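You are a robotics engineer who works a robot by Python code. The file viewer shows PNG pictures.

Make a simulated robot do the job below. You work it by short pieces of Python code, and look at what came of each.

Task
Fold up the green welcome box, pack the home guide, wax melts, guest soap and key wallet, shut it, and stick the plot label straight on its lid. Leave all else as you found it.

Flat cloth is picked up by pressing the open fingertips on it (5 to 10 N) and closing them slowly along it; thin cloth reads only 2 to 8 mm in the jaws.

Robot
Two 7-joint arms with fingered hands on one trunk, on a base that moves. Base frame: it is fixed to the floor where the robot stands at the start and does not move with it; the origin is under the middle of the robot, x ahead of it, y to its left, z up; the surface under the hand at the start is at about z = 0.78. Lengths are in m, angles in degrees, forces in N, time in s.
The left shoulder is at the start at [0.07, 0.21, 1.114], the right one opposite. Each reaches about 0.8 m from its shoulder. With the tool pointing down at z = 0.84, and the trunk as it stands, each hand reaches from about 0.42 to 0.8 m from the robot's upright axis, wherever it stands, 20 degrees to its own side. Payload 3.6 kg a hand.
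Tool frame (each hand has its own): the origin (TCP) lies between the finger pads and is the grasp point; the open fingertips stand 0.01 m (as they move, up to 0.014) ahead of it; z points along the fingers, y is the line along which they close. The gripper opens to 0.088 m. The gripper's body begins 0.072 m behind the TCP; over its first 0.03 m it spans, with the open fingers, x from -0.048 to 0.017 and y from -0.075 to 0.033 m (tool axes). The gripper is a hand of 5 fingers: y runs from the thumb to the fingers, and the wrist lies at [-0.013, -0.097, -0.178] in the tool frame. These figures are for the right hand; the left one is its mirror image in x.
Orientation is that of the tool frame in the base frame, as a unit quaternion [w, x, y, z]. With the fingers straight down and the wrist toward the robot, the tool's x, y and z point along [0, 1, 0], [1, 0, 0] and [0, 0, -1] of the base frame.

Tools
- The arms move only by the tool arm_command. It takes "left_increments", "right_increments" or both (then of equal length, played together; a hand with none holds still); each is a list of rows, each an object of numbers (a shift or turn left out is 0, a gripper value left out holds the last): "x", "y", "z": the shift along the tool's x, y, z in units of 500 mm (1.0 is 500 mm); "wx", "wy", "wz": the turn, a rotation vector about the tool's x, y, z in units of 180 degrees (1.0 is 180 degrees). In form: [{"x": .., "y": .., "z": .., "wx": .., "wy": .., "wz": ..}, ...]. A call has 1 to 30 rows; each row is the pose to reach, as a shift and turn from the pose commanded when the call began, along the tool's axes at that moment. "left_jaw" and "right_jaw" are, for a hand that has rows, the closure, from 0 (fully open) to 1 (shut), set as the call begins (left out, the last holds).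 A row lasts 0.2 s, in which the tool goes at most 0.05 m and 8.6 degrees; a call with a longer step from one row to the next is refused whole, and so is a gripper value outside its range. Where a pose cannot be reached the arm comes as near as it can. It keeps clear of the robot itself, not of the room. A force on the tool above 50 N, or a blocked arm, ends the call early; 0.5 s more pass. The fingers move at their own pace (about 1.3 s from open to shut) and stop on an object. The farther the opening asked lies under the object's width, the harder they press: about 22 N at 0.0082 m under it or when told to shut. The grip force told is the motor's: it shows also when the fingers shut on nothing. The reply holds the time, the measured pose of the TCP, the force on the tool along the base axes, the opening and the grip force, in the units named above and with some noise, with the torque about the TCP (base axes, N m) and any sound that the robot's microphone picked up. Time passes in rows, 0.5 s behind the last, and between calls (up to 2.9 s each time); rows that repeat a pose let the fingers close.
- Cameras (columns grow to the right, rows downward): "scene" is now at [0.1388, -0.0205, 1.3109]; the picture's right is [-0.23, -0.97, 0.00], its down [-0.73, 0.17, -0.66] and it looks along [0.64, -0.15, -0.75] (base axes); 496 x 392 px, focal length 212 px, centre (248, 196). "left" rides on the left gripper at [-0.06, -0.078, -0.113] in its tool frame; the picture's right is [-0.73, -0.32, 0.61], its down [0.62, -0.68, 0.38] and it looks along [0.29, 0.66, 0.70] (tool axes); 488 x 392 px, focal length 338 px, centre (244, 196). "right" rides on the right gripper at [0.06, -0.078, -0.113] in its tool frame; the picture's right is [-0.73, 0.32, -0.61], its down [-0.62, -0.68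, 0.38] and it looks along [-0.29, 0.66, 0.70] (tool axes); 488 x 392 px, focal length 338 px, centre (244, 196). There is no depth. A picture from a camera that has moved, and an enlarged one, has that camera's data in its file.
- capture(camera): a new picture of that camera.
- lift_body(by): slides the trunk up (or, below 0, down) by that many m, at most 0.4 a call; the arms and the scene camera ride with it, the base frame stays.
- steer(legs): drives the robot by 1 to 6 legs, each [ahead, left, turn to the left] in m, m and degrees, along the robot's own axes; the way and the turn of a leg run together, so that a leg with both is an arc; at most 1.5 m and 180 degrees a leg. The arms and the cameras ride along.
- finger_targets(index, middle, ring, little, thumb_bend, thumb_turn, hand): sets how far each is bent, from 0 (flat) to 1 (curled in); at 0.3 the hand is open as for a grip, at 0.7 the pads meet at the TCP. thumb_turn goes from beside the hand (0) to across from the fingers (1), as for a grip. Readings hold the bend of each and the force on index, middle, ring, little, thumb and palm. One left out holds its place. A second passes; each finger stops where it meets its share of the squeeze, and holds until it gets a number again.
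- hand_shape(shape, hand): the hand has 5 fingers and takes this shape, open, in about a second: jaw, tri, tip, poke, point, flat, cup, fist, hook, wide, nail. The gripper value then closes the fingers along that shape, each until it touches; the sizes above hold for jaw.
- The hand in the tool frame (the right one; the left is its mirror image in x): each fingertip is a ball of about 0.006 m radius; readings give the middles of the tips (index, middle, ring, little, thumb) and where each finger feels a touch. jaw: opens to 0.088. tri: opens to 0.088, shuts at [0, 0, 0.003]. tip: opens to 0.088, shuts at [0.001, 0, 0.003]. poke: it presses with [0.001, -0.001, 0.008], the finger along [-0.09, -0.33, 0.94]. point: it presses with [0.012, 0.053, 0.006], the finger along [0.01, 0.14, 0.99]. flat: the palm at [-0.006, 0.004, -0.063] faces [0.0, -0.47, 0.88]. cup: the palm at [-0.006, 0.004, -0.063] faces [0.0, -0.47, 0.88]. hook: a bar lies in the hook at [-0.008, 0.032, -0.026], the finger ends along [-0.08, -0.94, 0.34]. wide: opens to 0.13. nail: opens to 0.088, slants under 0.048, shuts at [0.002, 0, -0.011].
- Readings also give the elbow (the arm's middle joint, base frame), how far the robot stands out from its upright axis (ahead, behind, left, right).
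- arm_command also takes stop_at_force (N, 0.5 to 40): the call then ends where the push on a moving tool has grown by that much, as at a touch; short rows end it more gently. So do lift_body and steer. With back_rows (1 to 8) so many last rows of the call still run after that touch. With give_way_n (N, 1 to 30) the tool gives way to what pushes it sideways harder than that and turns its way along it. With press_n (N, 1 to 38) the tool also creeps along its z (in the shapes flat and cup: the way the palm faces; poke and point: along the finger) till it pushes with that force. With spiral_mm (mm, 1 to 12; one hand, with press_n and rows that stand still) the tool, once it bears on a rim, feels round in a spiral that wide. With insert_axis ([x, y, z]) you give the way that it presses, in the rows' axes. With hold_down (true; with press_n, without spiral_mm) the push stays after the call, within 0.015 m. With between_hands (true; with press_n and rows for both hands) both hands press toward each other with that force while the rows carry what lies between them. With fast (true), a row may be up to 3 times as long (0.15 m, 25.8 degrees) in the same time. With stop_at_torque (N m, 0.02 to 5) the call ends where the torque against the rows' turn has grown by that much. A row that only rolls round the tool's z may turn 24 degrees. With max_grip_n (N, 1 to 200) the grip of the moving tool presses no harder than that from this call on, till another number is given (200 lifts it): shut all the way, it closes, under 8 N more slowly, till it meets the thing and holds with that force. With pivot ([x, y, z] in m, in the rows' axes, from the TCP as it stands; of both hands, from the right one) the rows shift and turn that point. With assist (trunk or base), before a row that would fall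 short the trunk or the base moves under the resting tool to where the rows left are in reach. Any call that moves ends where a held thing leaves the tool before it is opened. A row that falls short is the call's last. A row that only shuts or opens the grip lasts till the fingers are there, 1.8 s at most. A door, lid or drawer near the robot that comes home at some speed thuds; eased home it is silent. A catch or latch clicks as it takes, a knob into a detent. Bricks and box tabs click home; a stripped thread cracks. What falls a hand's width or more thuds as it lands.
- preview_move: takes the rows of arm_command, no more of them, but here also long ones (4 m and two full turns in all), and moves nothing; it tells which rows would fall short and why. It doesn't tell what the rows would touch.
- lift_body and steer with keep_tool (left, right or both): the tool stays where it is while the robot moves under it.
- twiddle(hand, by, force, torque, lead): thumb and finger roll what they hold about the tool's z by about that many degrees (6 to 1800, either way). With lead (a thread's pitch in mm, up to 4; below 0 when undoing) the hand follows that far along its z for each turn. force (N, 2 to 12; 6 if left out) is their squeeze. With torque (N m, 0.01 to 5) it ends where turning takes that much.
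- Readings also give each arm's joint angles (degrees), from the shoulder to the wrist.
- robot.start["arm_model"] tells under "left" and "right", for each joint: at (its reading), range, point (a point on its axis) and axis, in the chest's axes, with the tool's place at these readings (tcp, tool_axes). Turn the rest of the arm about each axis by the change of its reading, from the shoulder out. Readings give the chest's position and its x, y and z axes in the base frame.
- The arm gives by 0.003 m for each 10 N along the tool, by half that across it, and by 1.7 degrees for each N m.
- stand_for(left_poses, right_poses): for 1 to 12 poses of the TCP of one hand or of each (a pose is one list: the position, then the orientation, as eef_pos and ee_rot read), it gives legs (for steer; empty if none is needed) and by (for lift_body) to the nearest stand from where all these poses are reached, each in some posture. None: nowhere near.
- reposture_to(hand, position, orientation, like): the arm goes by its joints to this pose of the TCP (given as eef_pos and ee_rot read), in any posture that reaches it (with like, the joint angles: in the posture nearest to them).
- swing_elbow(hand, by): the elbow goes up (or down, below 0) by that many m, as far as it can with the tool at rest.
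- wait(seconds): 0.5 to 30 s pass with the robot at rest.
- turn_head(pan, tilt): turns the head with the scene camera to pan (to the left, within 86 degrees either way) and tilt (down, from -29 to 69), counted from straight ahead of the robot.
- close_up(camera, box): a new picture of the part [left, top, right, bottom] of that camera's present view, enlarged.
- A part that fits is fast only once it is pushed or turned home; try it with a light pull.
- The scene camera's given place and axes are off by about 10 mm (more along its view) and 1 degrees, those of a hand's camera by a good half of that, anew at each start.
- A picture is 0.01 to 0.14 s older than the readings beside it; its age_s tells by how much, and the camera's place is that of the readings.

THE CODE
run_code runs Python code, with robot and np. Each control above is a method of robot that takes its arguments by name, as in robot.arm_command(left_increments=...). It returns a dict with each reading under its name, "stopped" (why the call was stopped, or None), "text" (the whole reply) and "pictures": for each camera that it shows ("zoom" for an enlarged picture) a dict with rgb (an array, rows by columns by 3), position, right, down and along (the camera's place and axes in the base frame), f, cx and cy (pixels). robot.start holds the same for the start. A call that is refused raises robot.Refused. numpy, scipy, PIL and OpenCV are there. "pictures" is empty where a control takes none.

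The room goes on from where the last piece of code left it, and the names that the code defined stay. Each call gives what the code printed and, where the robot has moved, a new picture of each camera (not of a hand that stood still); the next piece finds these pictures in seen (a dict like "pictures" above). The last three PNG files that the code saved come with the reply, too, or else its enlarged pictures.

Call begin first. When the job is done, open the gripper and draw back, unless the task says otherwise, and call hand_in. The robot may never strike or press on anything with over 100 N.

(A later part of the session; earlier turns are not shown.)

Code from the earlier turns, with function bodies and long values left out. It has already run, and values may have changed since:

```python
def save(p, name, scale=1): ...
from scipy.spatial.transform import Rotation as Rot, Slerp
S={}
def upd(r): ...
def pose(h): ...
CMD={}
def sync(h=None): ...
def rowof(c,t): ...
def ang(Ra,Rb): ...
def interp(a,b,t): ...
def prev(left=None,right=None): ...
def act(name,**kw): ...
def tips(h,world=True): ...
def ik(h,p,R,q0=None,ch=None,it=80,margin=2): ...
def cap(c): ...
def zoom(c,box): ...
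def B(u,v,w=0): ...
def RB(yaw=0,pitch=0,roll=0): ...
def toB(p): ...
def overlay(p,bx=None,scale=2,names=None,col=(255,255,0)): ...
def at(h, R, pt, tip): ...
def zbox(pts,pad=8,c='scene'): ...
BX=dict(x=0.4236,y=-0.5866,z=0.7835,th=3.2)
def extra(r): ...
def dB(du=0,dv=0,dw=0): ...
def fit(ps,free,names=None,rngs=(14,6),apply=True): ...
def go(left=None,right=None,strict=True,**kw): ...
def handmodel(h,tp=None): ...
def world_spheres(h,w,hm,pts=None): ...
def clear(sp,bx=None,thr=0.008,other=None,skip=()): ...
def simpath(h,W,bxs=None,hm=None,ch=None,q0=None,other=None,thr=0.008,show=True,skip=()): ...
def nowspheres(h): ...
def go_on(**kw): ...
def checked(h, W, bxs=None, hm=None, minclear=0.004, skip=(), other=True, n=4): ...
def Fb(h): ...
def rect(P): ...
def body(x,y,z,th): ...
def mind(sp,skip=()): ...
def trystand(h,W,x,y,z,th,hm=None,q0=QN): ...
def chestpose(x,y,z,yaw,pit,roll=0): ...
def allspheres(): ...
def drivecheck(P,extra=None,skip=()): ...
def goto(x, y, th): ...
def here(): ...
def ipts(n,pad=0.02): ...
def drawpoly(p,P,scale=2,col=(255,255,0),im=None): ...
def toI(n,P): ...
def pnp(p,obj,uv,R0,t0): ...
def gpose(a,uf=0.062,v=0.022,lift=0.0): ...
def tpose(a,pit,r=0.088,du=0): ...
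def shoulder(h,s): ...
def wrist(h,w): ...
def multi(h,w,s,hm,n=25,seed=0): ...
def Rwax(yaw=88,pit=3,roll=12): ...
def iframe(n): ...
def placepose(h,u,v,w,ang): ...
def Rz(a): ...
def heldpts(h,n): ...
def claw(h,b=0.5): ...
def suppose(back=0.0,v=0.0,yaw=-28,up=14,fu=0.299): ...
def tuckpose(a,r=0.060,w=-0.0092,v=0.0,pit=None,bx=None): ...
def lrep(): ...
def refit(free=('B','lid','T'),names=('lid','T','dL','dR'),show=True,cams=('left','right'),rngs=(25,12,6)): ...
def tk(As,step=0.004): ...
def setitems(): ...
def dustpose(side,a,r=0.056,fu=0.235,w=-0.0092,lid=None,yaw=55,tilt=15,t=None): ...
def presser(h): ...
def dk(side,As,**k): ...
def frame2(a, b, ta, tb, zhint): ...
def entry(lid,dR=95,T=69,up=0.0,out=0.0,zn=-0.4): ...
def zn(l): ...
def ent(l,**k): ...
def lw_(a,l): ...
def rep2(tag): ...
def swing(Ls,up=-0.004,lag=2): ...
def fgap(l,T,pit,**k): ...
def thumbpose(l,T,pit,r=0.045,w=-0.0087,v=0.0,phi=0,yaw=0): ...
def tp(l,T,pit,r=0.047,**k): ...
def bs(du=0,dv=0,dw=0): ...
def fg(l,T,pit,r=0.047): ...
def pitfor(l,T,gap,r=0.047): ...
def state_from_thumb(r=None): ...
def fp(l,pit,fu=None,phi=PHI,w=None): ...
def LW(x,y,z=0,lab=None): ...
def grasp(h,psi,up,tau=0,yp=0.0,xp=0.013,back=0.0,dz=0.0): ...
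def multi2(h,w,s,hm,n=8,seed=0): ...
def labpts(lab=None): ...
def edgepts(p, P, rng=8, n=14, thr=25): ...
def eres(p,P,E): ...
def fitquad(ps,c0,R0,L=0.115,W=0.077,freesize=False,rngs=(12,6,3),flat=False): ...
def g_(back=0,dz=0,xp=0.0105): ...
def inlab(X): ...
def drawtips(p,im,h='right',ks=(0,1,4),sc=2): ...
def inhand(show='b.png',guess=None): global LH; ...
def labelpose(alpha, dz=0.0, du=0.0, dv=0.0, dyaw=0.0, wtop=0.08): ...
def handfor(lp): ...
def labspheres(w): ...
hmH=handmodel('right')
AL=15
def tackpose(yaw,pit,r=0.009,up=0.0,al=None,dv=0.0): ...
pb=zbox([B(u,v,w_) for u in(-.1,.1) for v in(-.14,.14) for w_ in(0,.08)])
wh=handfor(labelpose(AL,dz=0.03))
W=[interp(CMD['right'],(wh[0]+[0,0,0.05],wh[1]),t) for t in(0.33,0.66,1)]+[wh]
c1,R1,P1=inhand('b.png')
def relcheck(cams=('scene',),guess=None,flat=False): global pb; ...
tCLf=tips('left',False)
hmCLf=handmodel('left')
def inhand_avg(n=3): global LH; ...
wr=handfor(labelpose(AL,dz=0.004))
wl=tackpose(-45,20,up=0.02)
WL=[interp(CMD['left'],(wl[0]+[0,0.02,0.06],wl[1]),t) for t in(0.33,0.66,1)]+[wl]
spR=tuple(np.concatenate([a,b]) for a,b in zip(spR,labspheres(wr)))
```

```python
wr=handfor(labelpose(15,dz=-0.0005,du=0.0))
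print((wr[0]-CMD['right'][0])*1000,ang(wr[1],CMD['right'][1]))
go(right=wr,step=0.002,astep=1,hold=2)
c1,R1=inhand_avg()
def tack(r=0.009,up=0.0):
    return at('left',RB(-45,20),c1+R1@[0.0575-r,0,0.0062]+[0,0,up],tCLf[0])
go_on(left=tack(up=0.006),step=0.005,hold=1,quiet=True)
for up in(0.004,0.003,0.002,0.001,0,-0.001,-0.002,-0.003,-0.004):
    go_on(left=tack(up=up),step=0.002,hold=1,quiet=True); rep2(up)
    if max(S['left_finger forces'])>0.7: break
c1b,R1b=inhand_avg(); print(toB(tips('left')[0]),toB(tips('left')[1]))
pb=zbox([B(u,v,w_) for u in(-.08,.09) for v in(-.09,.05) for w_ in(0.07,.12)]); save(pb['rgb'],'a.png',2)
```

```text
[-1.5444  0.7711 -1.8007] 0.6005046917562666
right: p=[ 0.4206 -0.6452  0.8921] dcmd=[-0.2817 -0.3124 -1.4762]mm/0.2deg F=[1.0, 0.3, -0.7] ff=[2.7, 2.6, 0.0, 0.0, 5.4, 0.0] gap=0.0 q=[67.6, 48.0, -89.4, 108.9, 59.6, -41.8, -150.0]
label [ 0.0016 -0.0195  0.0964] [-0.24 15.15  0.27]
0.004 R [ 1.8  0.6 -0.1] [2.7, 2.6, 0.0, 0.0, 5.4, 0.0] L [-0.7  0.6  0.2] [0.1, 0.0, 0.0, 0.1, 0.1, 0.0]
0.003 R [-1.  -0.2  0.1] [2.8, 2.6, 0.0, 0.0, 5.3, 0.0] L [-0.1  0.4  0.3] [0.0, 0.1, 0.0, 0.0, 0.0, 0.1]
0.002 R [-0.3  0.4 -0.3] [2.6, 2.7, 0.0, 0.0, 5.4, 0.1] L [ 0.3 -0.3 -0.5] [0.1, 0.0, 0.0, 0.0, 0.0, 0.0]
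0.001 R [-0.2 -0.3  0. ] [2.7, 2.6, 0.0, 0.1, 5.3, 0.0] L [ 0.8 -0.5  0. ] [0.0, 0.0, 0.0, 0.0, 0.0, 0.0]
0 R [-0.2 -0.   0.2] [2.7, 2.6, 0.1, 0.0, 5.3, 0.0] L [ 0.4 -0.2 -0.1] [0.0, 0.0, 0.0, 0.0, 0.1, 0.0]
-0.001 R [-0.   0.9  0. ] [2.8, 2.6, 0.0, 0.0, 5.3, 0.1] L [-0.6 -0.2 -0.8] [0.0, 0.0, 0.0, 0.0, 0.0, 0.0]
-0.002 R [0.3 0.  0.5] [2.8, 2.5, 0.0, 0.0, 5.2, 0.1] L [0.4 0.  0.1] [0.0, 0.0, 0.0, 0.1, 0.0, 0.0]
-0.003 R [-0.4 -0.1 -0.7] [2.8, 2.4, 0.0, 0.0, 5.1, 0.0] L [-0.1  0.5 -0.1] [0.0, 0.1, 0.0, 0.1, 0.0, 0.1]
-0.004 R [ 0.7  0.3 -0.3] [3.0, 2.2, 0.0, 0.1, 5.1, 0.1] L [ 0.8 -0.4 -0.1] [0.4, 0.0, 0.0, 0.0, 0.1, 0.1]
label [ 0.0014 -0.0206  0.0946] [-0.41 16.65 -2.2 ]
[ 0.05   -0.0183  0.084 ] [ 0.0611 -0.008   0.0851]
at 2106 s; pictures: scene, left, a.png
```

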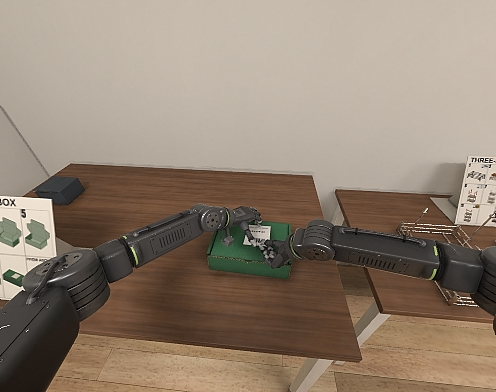

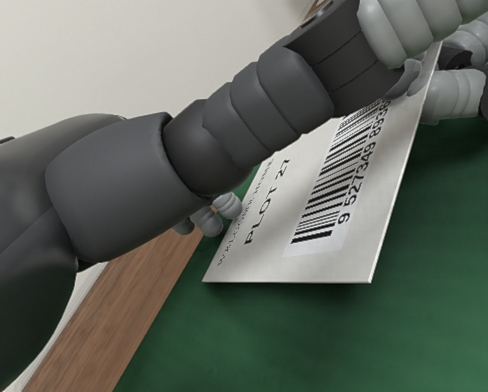

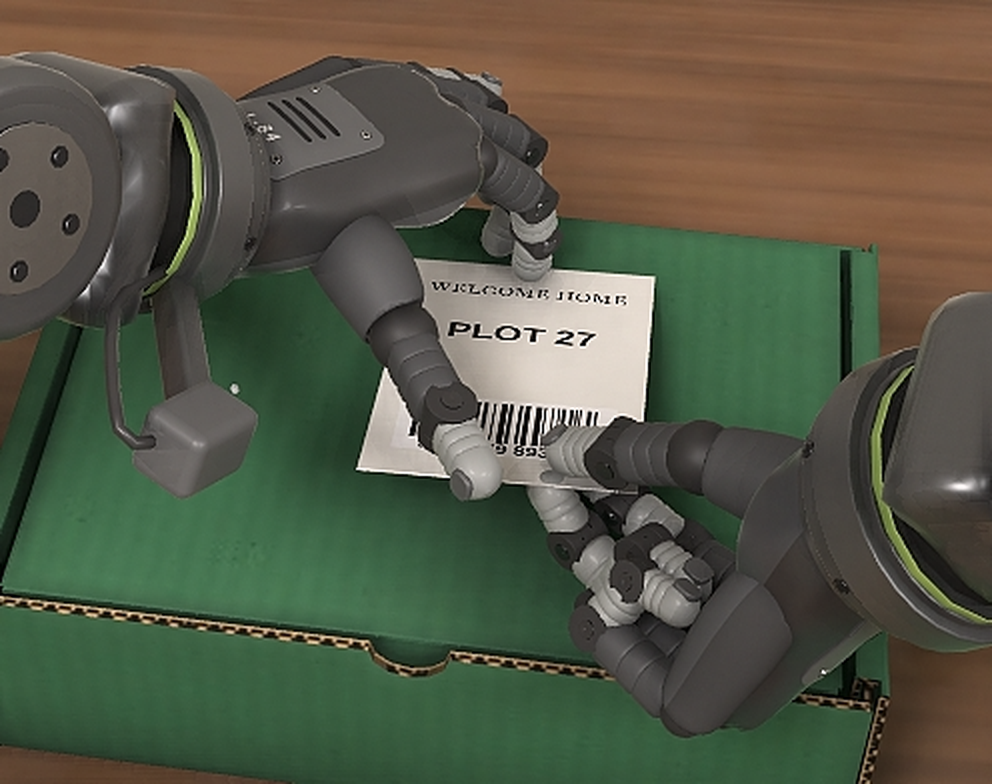

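```python
go_on(left=tack(r=0.014,up=0.004),step=0.002,hold=1,quiet=True)
c1,R1=inhand_avg()
wr=handfor(labelpose(16.5,wtop=0.0770))
print((wr[0]-CMD['right'][0])*1000,ang(wr[1],CMD['right'][1]),clear(world_spheres('right',wr,hmH),thr=0.008))
go(right=wr,step=0.002,astep=1,hold=2)
c1,R1=inhand_avg()
for up in(0.002,0.001,0,-0.001,-0.002,-0.003,-0.004,-0.005):
    go_on(left=tack(r=0.014,up=up),step=0.002,hold=1,quiet=True); rep2(up)
    if max(S['left_finger forces'])>0.9: break
c1b,R1b=inhand_avg(); print(toB(tips('left')[0]),toB(tips('left')[1]))
pb=zbox([B(u,v,w_) for u in(-.08,.09) for v in(-.09,.05) for w_ in(0.07,.12)]); save(pb['rgb'],'a.png',2)
save(zoom('left',[150,150,350,310])['rgb'],'b.png',2)
```

```text
label [ 0.0018 -0.021   0.0953] [-1.63 14.78 -3.07]
[ 2.0946 -0.0554 -1.0453] 3.434943099516579 []
right: p=[ 0.4228 -0.645   0.8894] dcmd=[-0.1763 -0.057  -3.1309]mm/0.3deg F=[-1.2, 0.9, -0.6] ff=[3.0, 2.5, 0.0, 0.0, 5.6, 0.1] gap=0.0 q=[67.0, 48.6, -89.2, 107.4, 63.9, -38.1, -153.4]
label [ 0.0039 -0.0181  0.0937] [-0.32 16.46 -0.02]
0.002 R [ 0.6  0.1 -0.8] [2.9, 2.5, 0.1, 0.0, 5.7, 0.0] L [ 0.9 -0.9 -1. ] [0.0, 0.0, 0.1, 0.1, 0.0, 0.1]
0.001 R [-0.3 -0.2 -0.6] [3.0, 2.5, 0.0, 0.0, 5.5, 0.0] L [0.5 0.  0.2] [0.1, 0.0, 0.1, 0.1, 0.0, 0.0]
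0 R [ 0.3 -0.4 -0.5] [3.1, 2.5, 0.0, 0.1, 5.6, 0.0] L [-0.3  0.5  0.5] [0.1, 0.1, 0.0, 0.0, 0.0, 0.0]
-0.001 R [-1.1 -0.6  0.5] [3.2, 2.7, 0.0, 0.1, 6.1, 0.0] L [0.3 0.4 0.9] [0.0, 0.0, 0.1, 0.0, 0.0, 0.0]
-0.002 R [ 0.1 -0.2  0.3] [3.1, 2.6, 0.0, 0.0, 5.7, 0.0] L [ 0.3 -0.2  0.1] [0.3, 0.0, 0.0, 0.1, 0.0, 0.0]
-0.003 R [-0.1  0.1  0.1] [3.2, 2.7, 0.0, 0.0, 5.7, 0.0] L [1.1 0.4 1.9] [2.2, 0.0, 0.0, 0.0, 0.0, 0.1]
label [ 0.003  -0.0183  0.0935] [-0.27 16.71 -0.01]
[ 0.0469 -0.0185  0.0865] [ 0.0589 -0.0071  0.0862]
at 2113 s; pictures: scene, right, left, a.png, b.png
```

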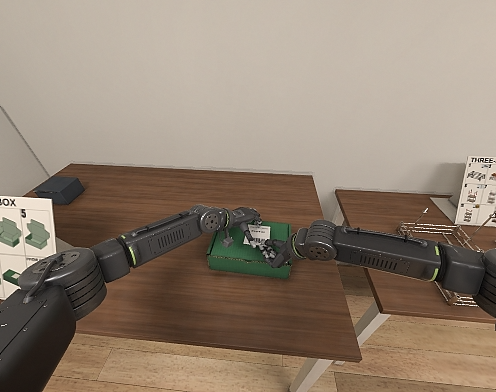

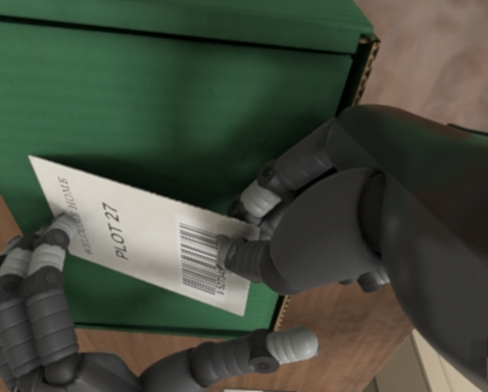

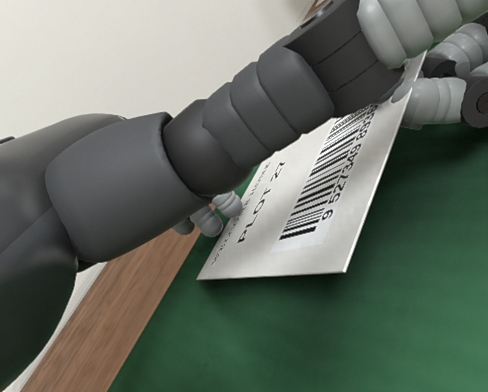

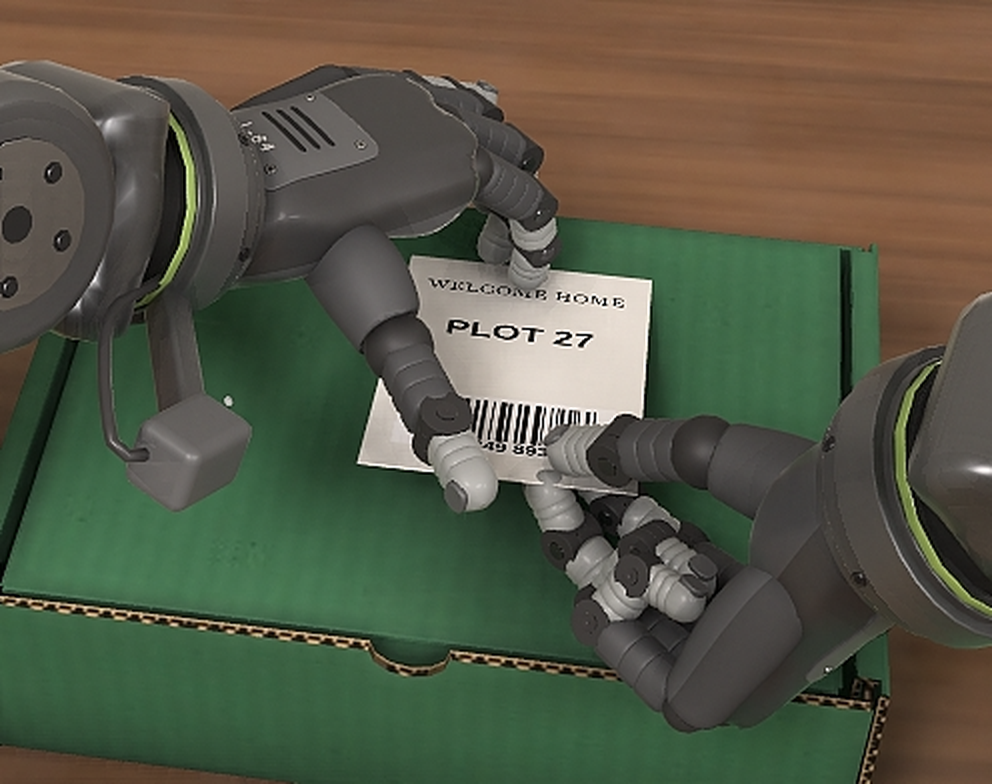

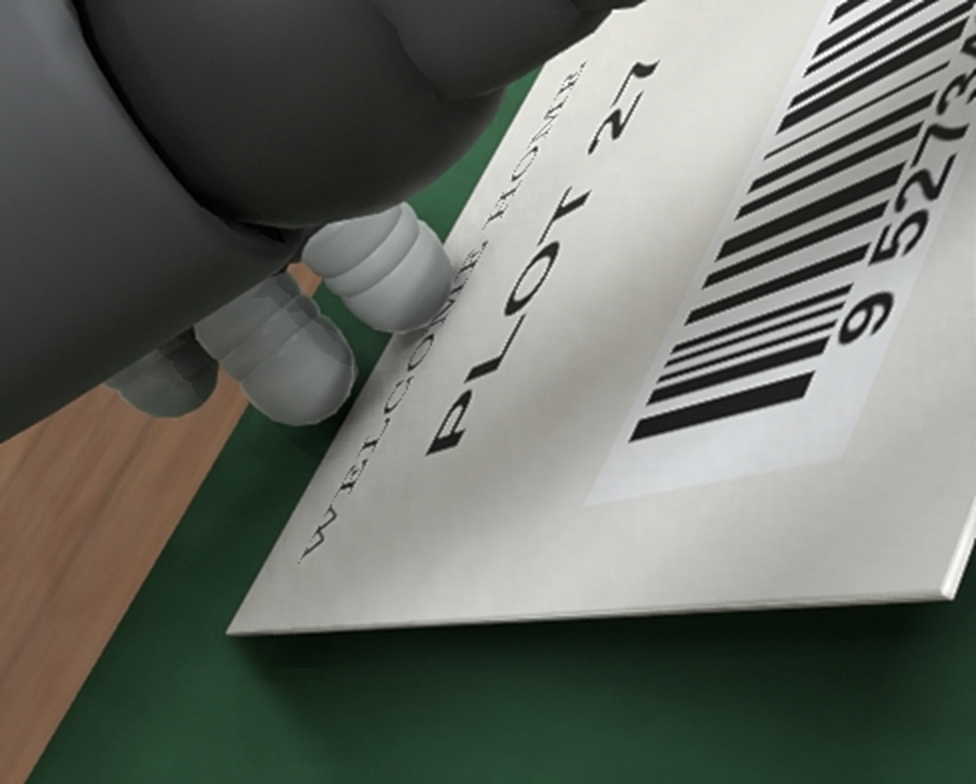

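```python
pl,Rl_=CMD['left']; pr,Rr=CMD['right']
r=upd(robot.arm_command(right_increments=[{}]*5,right_jaw=0.86,left_increments=[rowof(CMD['left'],(pl+[0,0,-0.0007*min(1,(i+1)/3)],Rl_)) for i in range(5)]))
print(r['stopped'],extra(r)); 
if r['stopped']: sync()
else: CMD['left']=(pl+[0,0,-0.0007],Rl_)
rep2('open'); print(S['right_finger_gap']); c1b,R1b=inhand_avg(1)
hmO=handmodel('right'); tO=tips('right',False); piv=(tO[0]+tO[1])/2
def lowered(dp,dz,du=0,dv=0):
    R=Rr@Rot.from_euler('x',-dp,degrees=True).as_matrix()
    return (pr+Rr@piv-R@piv+dB(du,dv,dz),R)
for dp,dz in((0,0),(6,-0.004),(12,-0.008),(-6,0)):
    w=lowered(dp,dz); print(dp,dz,np.round(toB(w[0]+w[1]@piv),4),np.round(toB(w[0]+w[1]@[-.013,-.097,-.178]),3)); simpath('right',[w],hm=hmO,other=nowspheres('left'),thr=0.012)
pb=zbox([B(u,v,w_) for u in(-.08,.09) for v in(-.09,.05) for w_ in(0.07,.12)]); save(pb['rgb'],'a.png',2)
```

```text
None []
open R [-0.7 -1.3  0.7] [0.2, 0.5, 0.0, 0.1, 0.1, 0.0] L [1.1 1.  1.2] [2.3, 0.0, 0.0, 0.0, 0.0, 0.1]
0.0125
label [ 0.0018 -0.0179  0.09  ] [-0.34 13.34 -0.07]
0 0 [-0.046  -0.0379  0.0972] [-0.122 -0.169  0.245]
0 [  67   48  -89  107   65  -38 -154] e=0 F/middle0:4 lid/index1:6 lid/middle1:2 T/middle1:4
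6 -0.004 [-0.046  -0.0379  0.0932] [-0.11  -0.158  0.255]
0 [  71   46  -91  104   72  -44 -158] e=0 F/middle0:5 F/ring1:12 lid/index1:5 lid/indextip:9 lid/middle1:2 T/middle1:4
12 -0.008 [-0.046  -0.0379  0.0892] [-0.098 -0.145  0.264]
0 [  74   43  -92  101   77  -50 -160] e=0 F/middle1:5 F/ring1:12 lid/index2:3 lid/indextip:5 lid/middle1:2 lid/middletip:8 T/middle1:3
-6 0 [-0.046  -0.0379  0.0972] [-0.134 -0.179  0.228]
0 [  64   50  -88  108   57  -32 -150] e=0 F/index0:5 F/middle0:0 F/palm:10 F/ring1:8 lid/index1:2 lid/middle1:-1 T/index0:8 T/middle1:0
at 2116 s; pictures: scene, right, a.png
```

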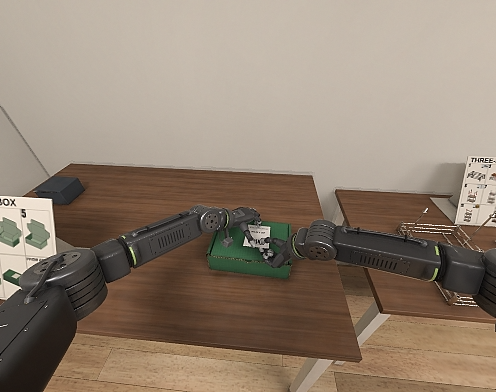

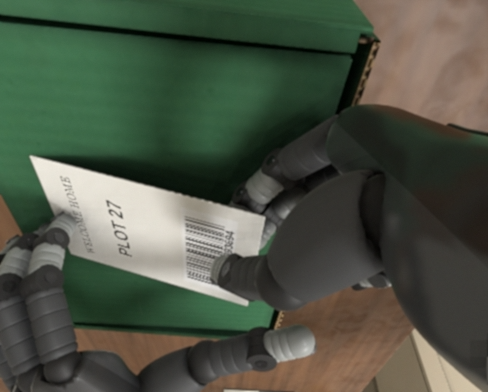

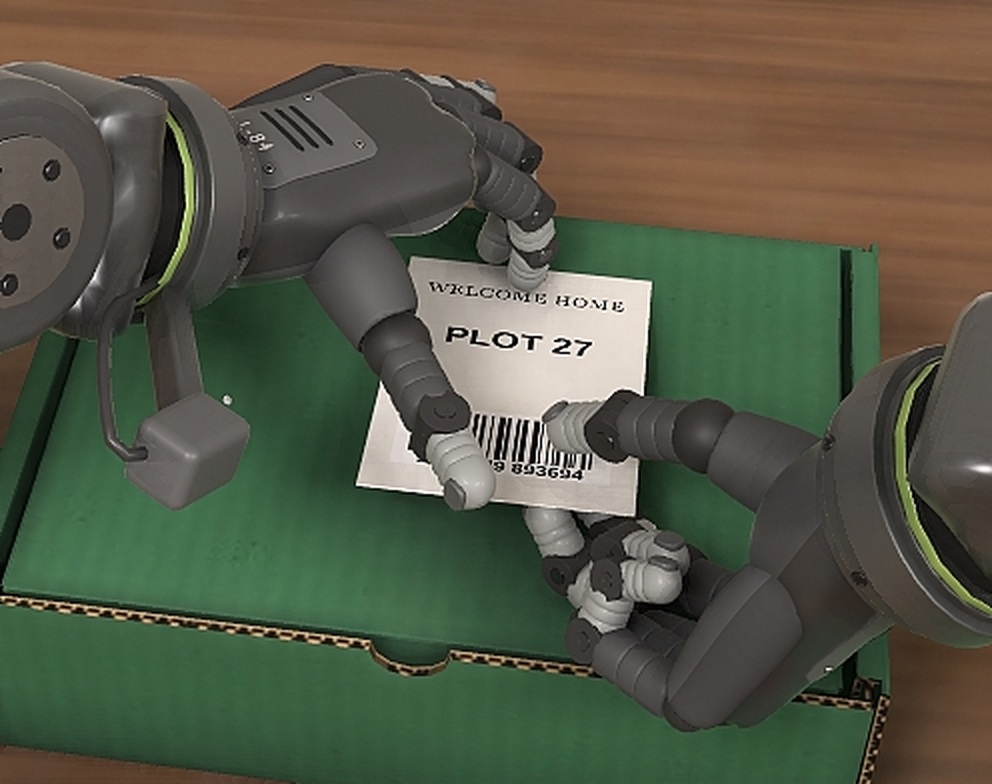

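```python
Ws=[lowered(12,-0.006),lowered(13,-0.005,-0.010),lowered(13,-0.004,-0.018),lowered(13,-0.002,-0.026),lowered(13,0.01,-0.04,-0.01)]
simpath('right',Ws,hm=hmO,other=nowspheres('left'),thr=0.008)
pl,Rl_=CMD['left']
for w,dl in zip(Ws,(0.0006,0.0006,0.0008,0.0016,0.002)):
    go_on(right=w,left=(pl+[0,0,-dl],Rl_),step=0.002,astep=2,hold=1,quiet=True); rep2(dl)
    if np.linalg.norm(Fb('right'))>5: break
pb=zbox([B(u,v,w_) for u in(-.08,.09) for v in(-.09,.05) for w_ in(0.07,.12)]); save(pb['rgb'],'a.png',2)
```

```text
0 [  74   43  -92  101   77  -50 -160] e=0 F/middle1:6 lid/index2:5 lid/indextip:7 lid/middle1:4 T/middle1:5
1 [  74   43  -92  103   77  -51 -158] e=0 F/middle1:2 lid/index2:6 lid/middle2:6 T/middle1:7
2 [  74   44  -93  105   76  -51 -157] e=0 F/middle1:3 lid/index2:8 lid/middle2:7
3 [  74   45  -93  107   74  -52 -155] e=0 F/middle2:5
4 [  75   48  -93  112   74  -53 -153] e=0 
0.0006 R [-0.1 -0.3 -0.4] [0.1, 0.1, 0.0, 0.0, 0.0, 0.1] L [-0.5  0.7  1.5] [1.5, 0.0, 0.0, 0.0, 0.0, 0.0]
0.0006 R [0.5 0.7 0.6] [0.0, 0.1, 0.0, 0.1, 0.1, 0.1] L [-0.   1.5  2.8] [0.0, 1.3, 0.0, 0.0, 0.0, 0.1]
0.0008 R [-0.5  0.7 -0.4] [0.0, 0.0, 0.1, 0.0, 0.1, 0.1] L [-0.4 -0.3  0.7] [0.8, 0.1, 0.0, 0.1, 0.1, 0.0]
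0.0016 R [0.5 1.1 0.9] [0.0, 0.1, 0.1, 0.0, 0.1, 0.0] L [-0.8 -1.1  2.6] [0.0, 2.6, 0.0, 0.0, 0.0, 0.0]
0.002 R [0.4 0.  0.2] [0.1, 0.1, 0.0, 0.1, 0.0, 0.1] L [-0.   1.1  2.4] [2.5, 0.0, 0.0, 0.0, 0.0, 0.1]
at 2126 s; pictures: scene, right, a.png
```

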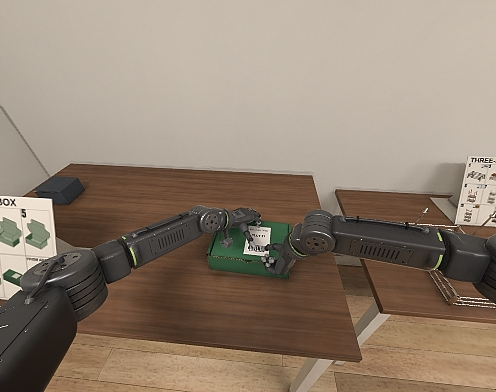

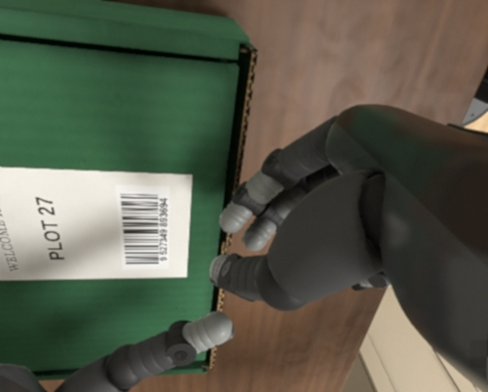

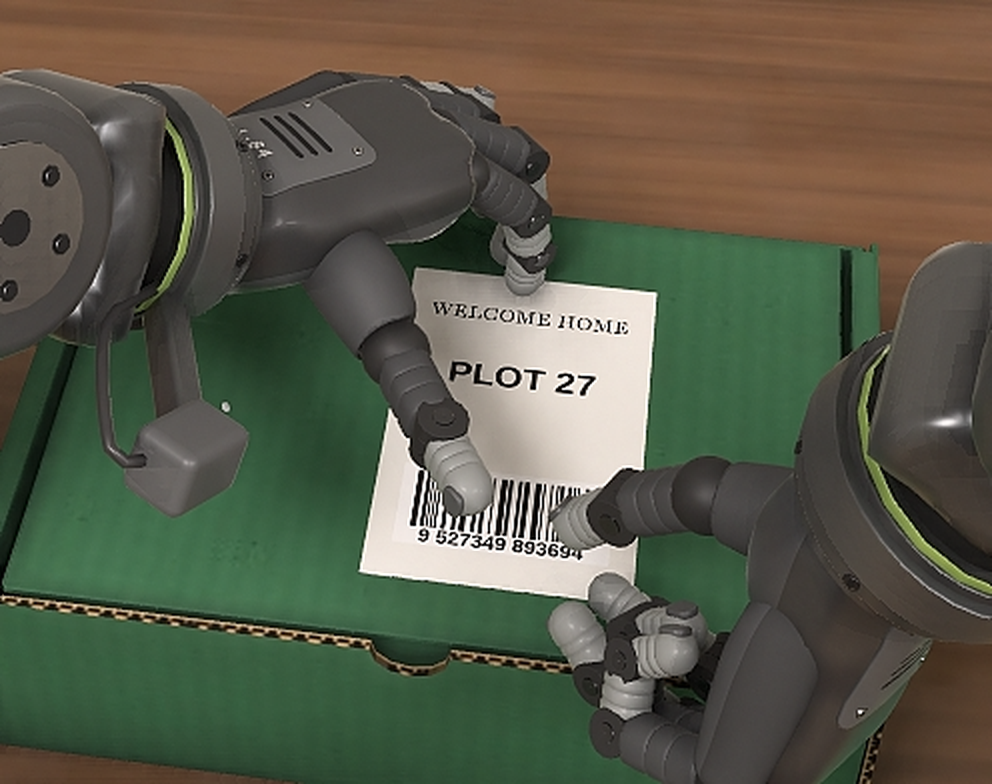

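```python
p0,R0=CMD['right']
W=[(p0+dB(-0.01,-0.03,0.05),R0),(p0+dB(0.03,-0.16,0.12),Rot.from_euler('z',-20,degrees=True).as_matrix()@R0)]
checked('right',W,hm=hmO,minclear=0.008)
go_on(right=W,step=0.02,hold=1)
pl,Rl_=CMD['left']
go_on(left=[(pl+[0,0,0.01],Rl_),(pl+dB(-0.02,0.09,0.07),Rl_)],step=0.012,hold=2)
def measure(name='a.png'):
    pb=zbox([B(u,v,w_) for u in(-.1,.1) for v in(-.14,.14) for w_ in(0,.09)])
    fit([pb],['x','y','th'],['F','R2','L2','lid'],rngs=(8,4))
    R=Rot.from_euler('z',BX['th'],degrees=True).as_matrix()@Rot.from_euler('y',-2,degrees=True).as_matrix()
    c,R,P=fitquad([pb],B(-0.002,-0.02,0.077),R)
    print('box th',round(BX['th'],2),'label corners in box',np.round([toB(x) for x in P],4).tolist())
    save(pb['rgb'],name,2); return pb,P
pb,P=measure()
```

```text
right: p=[ 0.4123 -0.8137  1.0203] dcmd=[-0.9747 -1.0555 -2.0569]mm/0.2deg F=[-0.7, -0.2, -0.7] ff=[0.1, 0.0, 0.0, 0.0, 0.0, 0.0] gap=0.0125 q=[86.0, 73.7, -83.2, 121.9, 87.9, -64.5, -150.3]
left: p=[ 0.4798 -0.5103  0.9287] dcmd=[-0.1602  0.4711 -0.954 ]mm/0.1deg F=[0.6, 0.9, -0.5] ff=[0.0, 0.0, 0.0, 0.0, 0.0, 0.0] gap=0.1184 q=[70.3, 34.0, -79.4, 78.8, 95.5, -31.6, -25.8]
fit 217 pts, med 0.62 {'x': 0.4674, 'y': -0.6065, 'th': -0.5}
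n [56] med 0.05 c [ 0.4685 -0.6257  0.8545] ypr [-0.48 -1.91 -0.07] size [0.115 0.077]
box th -0.49 label corners in box [[-0.0562, -0.0577, 0.0691], [-0.0562, 0.0193, 0.0691], [0.0587, 0.0193, 0.0729], [0.0588, -0.0577, 0.073]]
at 2132 s; pictures: scene, right, left, a.png
```

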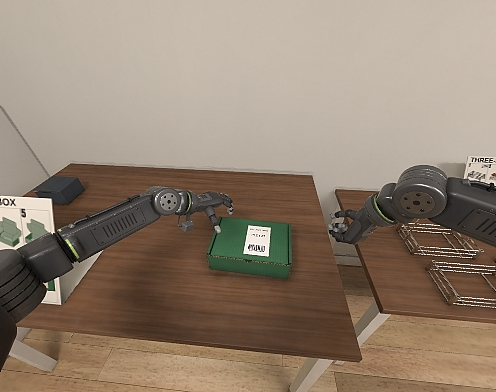

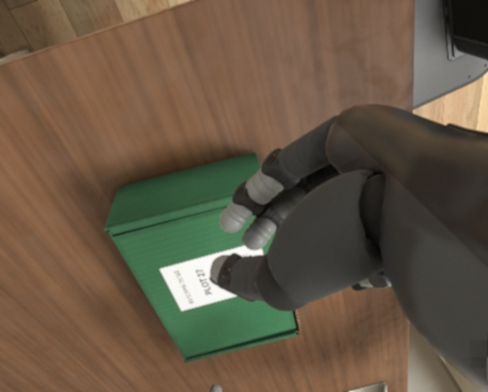

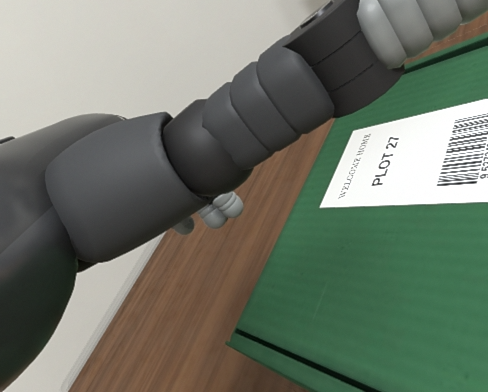

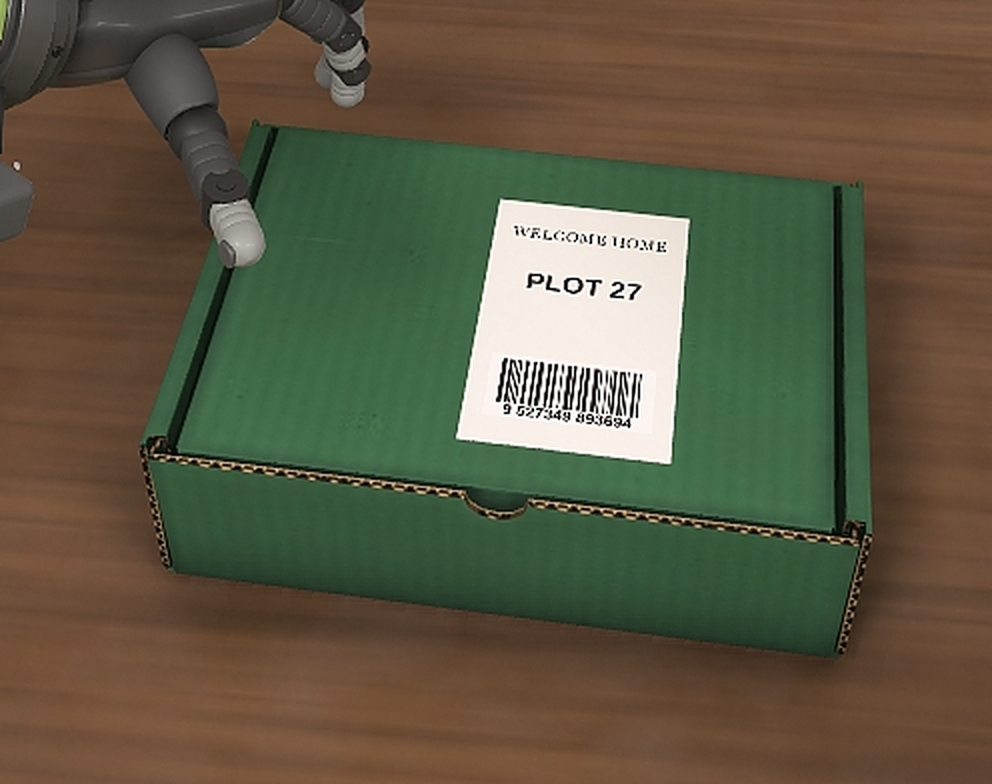

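```python
tCLf=tips('left',False); hmCLf=handmodel('left'); tm=(tCLf[0]+tCLf[1])/2
UC,VC=-0.002,-0.019
def lidw(u): return 0.0765+(u-0.058)*np.tan(np.radians(1.9))
def pp(u,v,up,yaw=-45,pit=8): return at('left',RB(yaw,pit),B(UC+u,VC+v,lidw(UC+u)+0.0072+up),tm)
GR=[(0,0),(-0.022,0),(-0.045,0),(-0.045,0.025),(-0.015,0.025),(0.015,0.025),(0.045,0.025),(0.045,0),(0.045,-0.025),(0.015,-0.025),(-0.015,-0.025),(-0.045,-0.025),(0.022,0)]
simpath('left',[pp(0,0,0.03)]+[pp(u,v,0) for u,v in GR[::2]],hm=hmCLf,other=nowspheres('right'),thr=0.006)
def press(u,v,f=10):
    go_on(left=pp(u,v,0.012),step=0.02,quiet=True)
    go(left=pp(u,v,-0.004),step=0.004,stop_at_force=3,quiet=True,strict=False)
    r=upd(robot.arm_command(left_increments=[{}]*9,press_n=f)); sync('left')
    print((u,v),extra(r),'F',np.round(Fb('left'),1),S['left_finger forces'],np.round(toB(tips('left')[0]),4))
    go_on(left=pp(u,v,0.012),step=0.006,quiet=True)
go_on(left=pp(0,0,0.04),step=0.025,quiet=True)
press(0,0)
pb=zbox([B(u,v,w_) for u in(-.1,.1) for v in(-.14,.14) for w_ in(0,.09)]); save(pb['rgb'],'a.png',2)
```

```text
0 [ 76  23 -92  82  74 -36   6] e=0 
1 [ 73  22 -93  79  73 -33   4] e=0 lid/index2:4 lid/indextip:-2 lid/middle2:4 lid/middletip:-2 lid/ringtip:1
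2 [ 73  28 -95  93  61 -34  18] e=0 lid/index2:4 lid/indextip:-2 lid/middle2:4 lid/middletip:-2 lid/ringtip:1
3 [ 75  27 -96  85  74 -31   6] e=0 lid/index2:4 lid/indextip:-2 lid/middle2:4 lid/middletip:-2 lid/ringtip:1
4 [ 75  17 -94  64  92 -33 -16] e=0 lid/index2:4 lid/indextip:-2 lid/middle2:3 lid/middletip:-2 lid/ringtip:1
5 [ 76  11 -96  62  87 -31  -8] e=0 lid/index2:4 lid/indextip:-2 lid/middle2:3 lid/middletip:-2 lid/ringtip:1
6 [  79   19 -103   83   68  -29   18] e=0 lid/index2:4 lid/indextip:-2 lid/middle2:4 lid/middletip:-2 lid/ringtip:1
7 [  80   17 -103   72   87  -27   -1] e=0 lid/index2:4 lid/indextip:-2 lid/middle2:4 lid/middletip:-2 lid/ringtip:1
  > stopped in row 4 (left hand): the force on the tool changed by as much as was asked; the commanded pose now lies on the row's line, as far along as the tool got
(0, 0) [] F [0.3 1.1 7.7] [7.6, 0.0, 0.0, 0.0, 0.1, 0.1] [-0.0019 -0.0249  0.0818]
at 2139 s; pictures: scene, left, a.png
```

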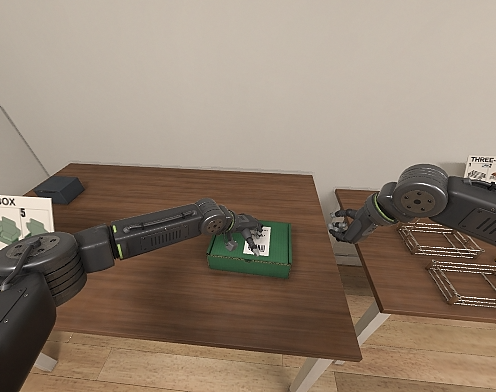

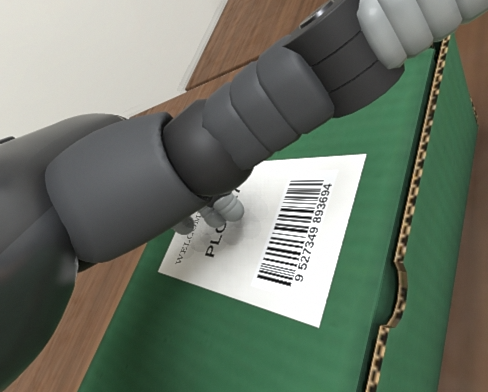

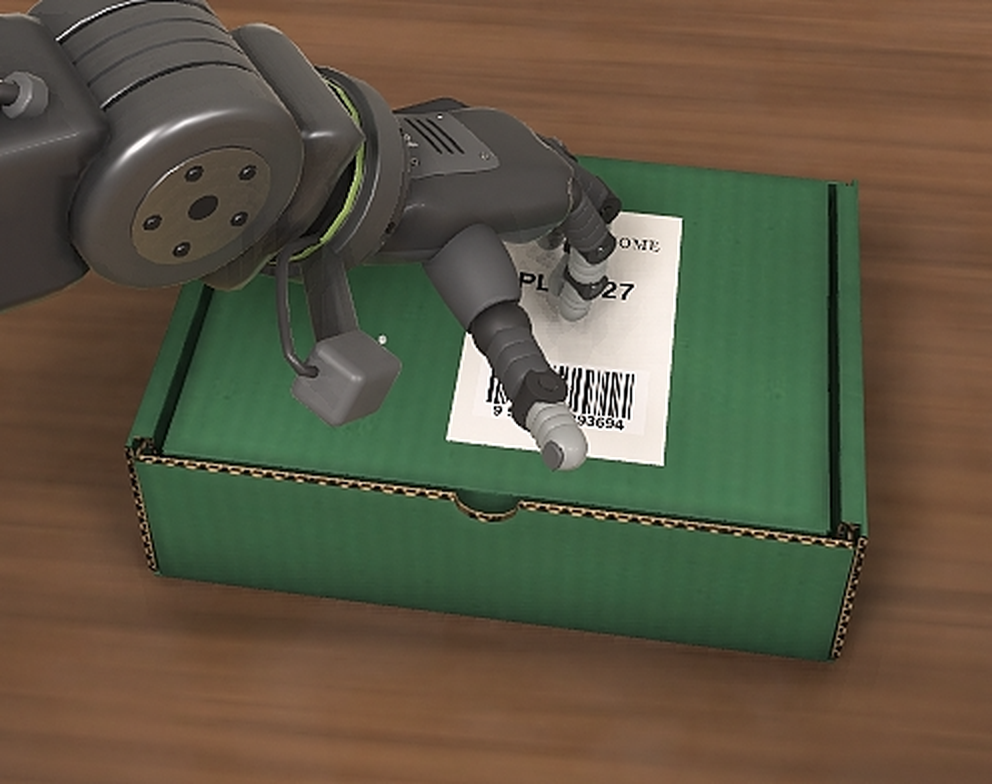

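```python
tm=tCLf[0]
for u,v in GR[1:]:
    press(u,v,10)
go_on(left=pp(0.0,0.11,0.08),step=0.02,hold=2)
pb,P=measure()
save(zoom('left',[288,60,488,260])['rgb'],'b.png',2)
```

```text
> stopped in row 4 (left hand): the force on the tool changed by as much as was asked; the commanded pose now lies on the row's line, as far along as the tool got
(-0.022, 0) [] F [0.6 1.4 9.1] [7.4, 3.0, 0.1, 0.0, 0.0, 0.1] [-0.0237 -0.0181  0.081 ]
  > stopped in row 4 (left hand): the force on the tool changed by as much as was asked; the commanded pose now lies on the row's line, as far along as the tool got
(-0.045, 0) [] F [ 1.4  0.8 11. ] [12.1, 0.0, 0.1, 0.0, 0.0, 0.0] [-0.0472 -0.0195  0.0787]
  > stopped in row 4 (left hand): the force on the tool changed by as much as was asked; the commanded pose now lies on the row's line, as far along as the tool got
(-0.045, 0.025) [] F [-0.1  0.4 11.1] [12.1, 0.1, 0.1, 0.0, 0.0, 0.1] [-0.0469  0.0065  0.0797]
  > stopped in row 3 (left hand): the force on the tool changed by as much as was asked; the commanded pose now lies on the row's line, as far along as the tool got
(-0.015, 0.025) [] F [-2.5  3.3  8.1] [9.2, 0.1, 0.0, 0.0, 0.1, 0.0] [-0.0183  0.0081  0.0809]
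  > stopped in row 4 (left hand): the force on the tool changed by as much as was asked; the commanded pose now lies on the row's line, as far along as the tool got
(0.015, 0.025) [] F [ 0.8  2.4 12.7] [12.8, 0.0, 0.0, 0.1, 0.0, 0.0] [0.0152 0.0056 0.0834]
  > stopped in row 4 (left hand): the force on the tool changed by as much as was asked; the commanded pose now lies on the row's line, as far along as the tool got
(0.045, 0.025) [] F [-0.6  0.7 11.2] [11.8, 0.1, 0.0, 0.0, 0.1, 0.1] [0.044  0.0071 0.0827]
  > stopped in row 4 (left hand): the force on the tool changed by as much as was asked; the commanded pose now lies on the row's line, as far along as the tool got
(0.045, 0) [] F [-0.9  2.4 10.9] [12.0, 0.0, 0.1, 0.1, 0.0, 0.0] [ 0.0447 -0.0168  0.082 ]
  > stopped in row 4 (left hand): the force on the tool changed by as much as was asked; the commanded pose now lies on the row's line, as far along as the tool got
(0.045, -0.025) [] F [-0.1  0.4 11.9] [12.4, 0.0, 0.1, 0.0, 0.0, 0.0] [ 0.0434 -0.0444  0.0821]
  > stopped in row 4 (left hand): the force on the tool changed by as much as was asked; the commanded pose now lies on the row's line, as far along as the tool got
(0.015, -0.025) [] F [0.6 1.1 9.4] [10.8, 0.1, 0.0, 0.1, 0.0, 0.1] [ 0.0141 -0.0432  0.0827]
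  > stopped in row 4 (left hand): the force on the tool changed by as much as was asked; the commanded pose now lies on the row's line, as far along as the tool got
(-0.015, -0.025) [] F [-1.2  1.6 12.8] [13.5, 0.1, 0.0, 0.0, 0.1, 0.1] [-0.0182 -0.0436  0.0805]
  > stopped in row 4 (left hand): the force on the tool changed by as much as was asked; the commanded pose now lies on the row's line, as far along as the tool got
(-0.045, -0.025) [] F [-0.2 -0.1  8.9] [9.7, 0.0, 0.0, 0.0, 0.1, 0.1] [-0.0457 -0.0446  0.0796]
  > stopped in row 4 (left hand): the force on the tool changed by as much as was asked; the commanded pose now lies on the row's line, as far along as the tool got
(0.022, 0) [] F [-0.9  1.8 11.5] [12.8, 0.1, 0.0, 0.0, 0.0, 0.0] [ 0.0216 -0.0171  0.0819]
left: p=[ 0.4517 -0.4918  0.9403] dcmd=[ 1.1583 -0.8906 -4.1399]mm/0.8deg F=[-0.3, 0.4, 0.1] ff=[0.1, 0.0, 0.0, 0.1, 0.0, 0.1] gap=0.1188 q=[73.0, 35.3, -76.8, 83.3, 85.9, -48.1, -14.7]
fit 223 pts, med 0.65 {'x': 0.4675, 'y': -0.6066, 'th': -0.5}
n [56] med 0.04 c [ 0.4689 -0.626   0.8543] ypr [-0.49 -1.96  0.02] size [0.115 0.077]
box th -0.46 label corners in box [[-0.056, -0.0578, 0.0688], [-0.056, 0.0192, 0.0689], [0.059, 0.0191, 0.0728], [0.0589, -0.0579, 0.0728]]
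at 2209 s; pictures: scene, left, a.png, b.png
```

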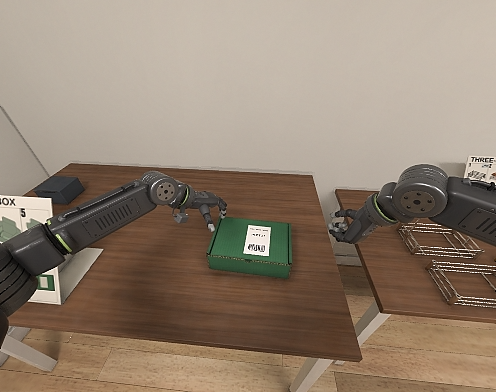

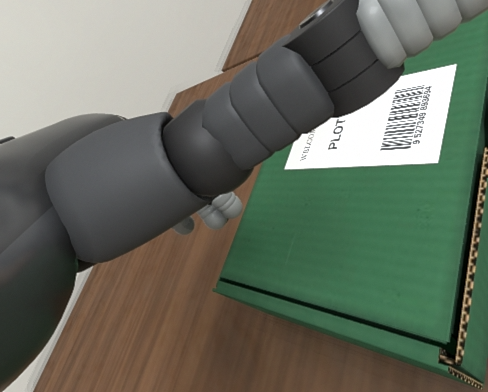

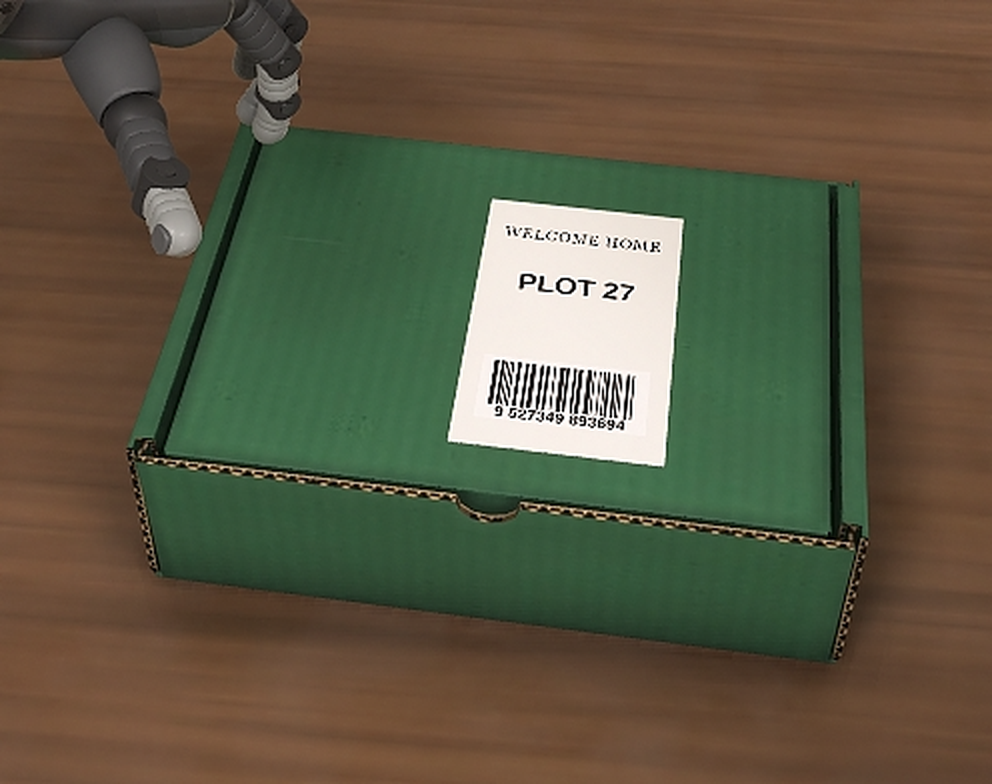

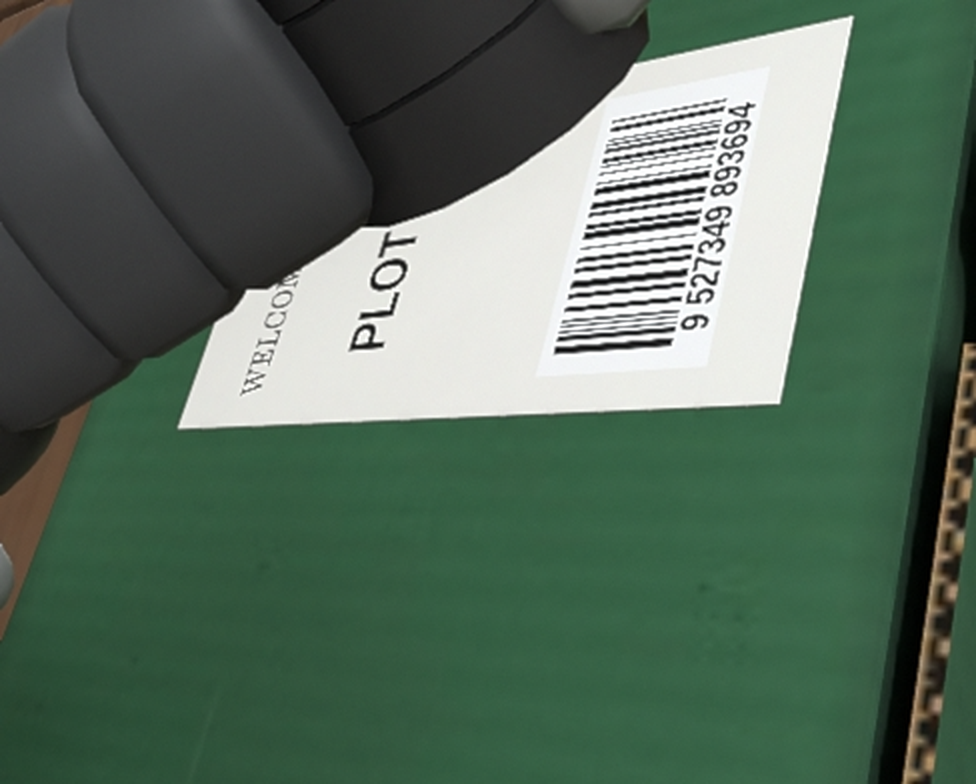

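```python
P_before=np.array([toB(x) for x in P]); bx0=dict(BX)
go_on(left=pp(-0.004,0,0.03),step=0.025,quiet=True)
go_on(left=pp(-0.004,0,0.006),step=0.006,hold=1,quiet=True)
for up in np.arange(0.004,-0.0041,-0.0007):
    go_on(left=pp(-0.004,0,up),step=0.002,hold=1,quiet=True)
    if sum(S['left_finger forces'])>1.3: break
rep2(up)
for du in(-0.001,0.002,0.005):
    go_on(left=pp(du,0,up+ (du+0.004)*0.0),step=0.001,hold=1,quiet=True); rep2((du,np.round(toB(tips('left')[0]),4)))
go_on(left=pp(0.005,0,0.02),step=0.006,quiet=True)
go_on(left=pp(0.0,0.13,0.09),step=0.02,hold=2,quiet=True)
pb,P=measure()
print('label moved on the box (mm)',np.round((np.array([toB(x) for x in P])-P_before).mean(0)*1000,1),'box moved',round((BX['x']-bx0['x'])*1000,1),round((BX['y']-bx0['y'])*1000,1))
```

```text
0.004 R [-0.3 -0.5  0.2] [0.0, 0.1, 0.0, 0.0, 0.0, 0.0] L [-0.1  0.7  1.7] [3.1, 0.1, 0.1, 0.1, 0.0, 0.0]
(-0.001, array([-0.0027, -0.0194,  0.0818])) R [ 0.3  0.1 -0.3] [0.0, 0.0, 0.0, 0.0, 0.1, 0.1] L [-1.5 -0.9  5.2] [6.5, 0.1, 0.0, 0.0, 0.1, 0.0]
(0.002, array([-0.0003, -0.0189,  0.082 ])) R [ 0.3 -0.4  0.2] [0.1, 0.0, 0.0, 0.0, 0.0, 0.1] L [-1.   0.5  5.6] [6.8, 0.0, 0.1, 0.2, 0.1, 0.1]
(0.005, array([ 0.0026, -0.0191,  0.0827])) R [ 0.1 -0.2  0.5] [0.0, 0.1, 0.1, 0.0, 0.0, 0.1] L [-0.2  0.4  3.1] [4.6, 0.0, 0.0, 0.1, 0.0, 0.0]
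fit 223 pts, med 0.64 {'x': 0.4676, 'y': -0.6065, 'th': -0.4}
n [56] med 0.04 c [ 0.4687 -0.6259  0.8546] ypr [-0.5  -1.94 -0.02] size [0.115 0.077]
box th -0.44 label corners in box [[-0.0562, -0.0579, 0.0691], [-0.0562, 0.0191, 0.0691], [0.0588, 0.019, 0.073], [0.0587, -0.058, 0.073]]
label moved on the box (mm) [-0.2 -0.1  0.2] box moved 0.1 0.1
at 2220 s; pictures: scene, left, a.png
```

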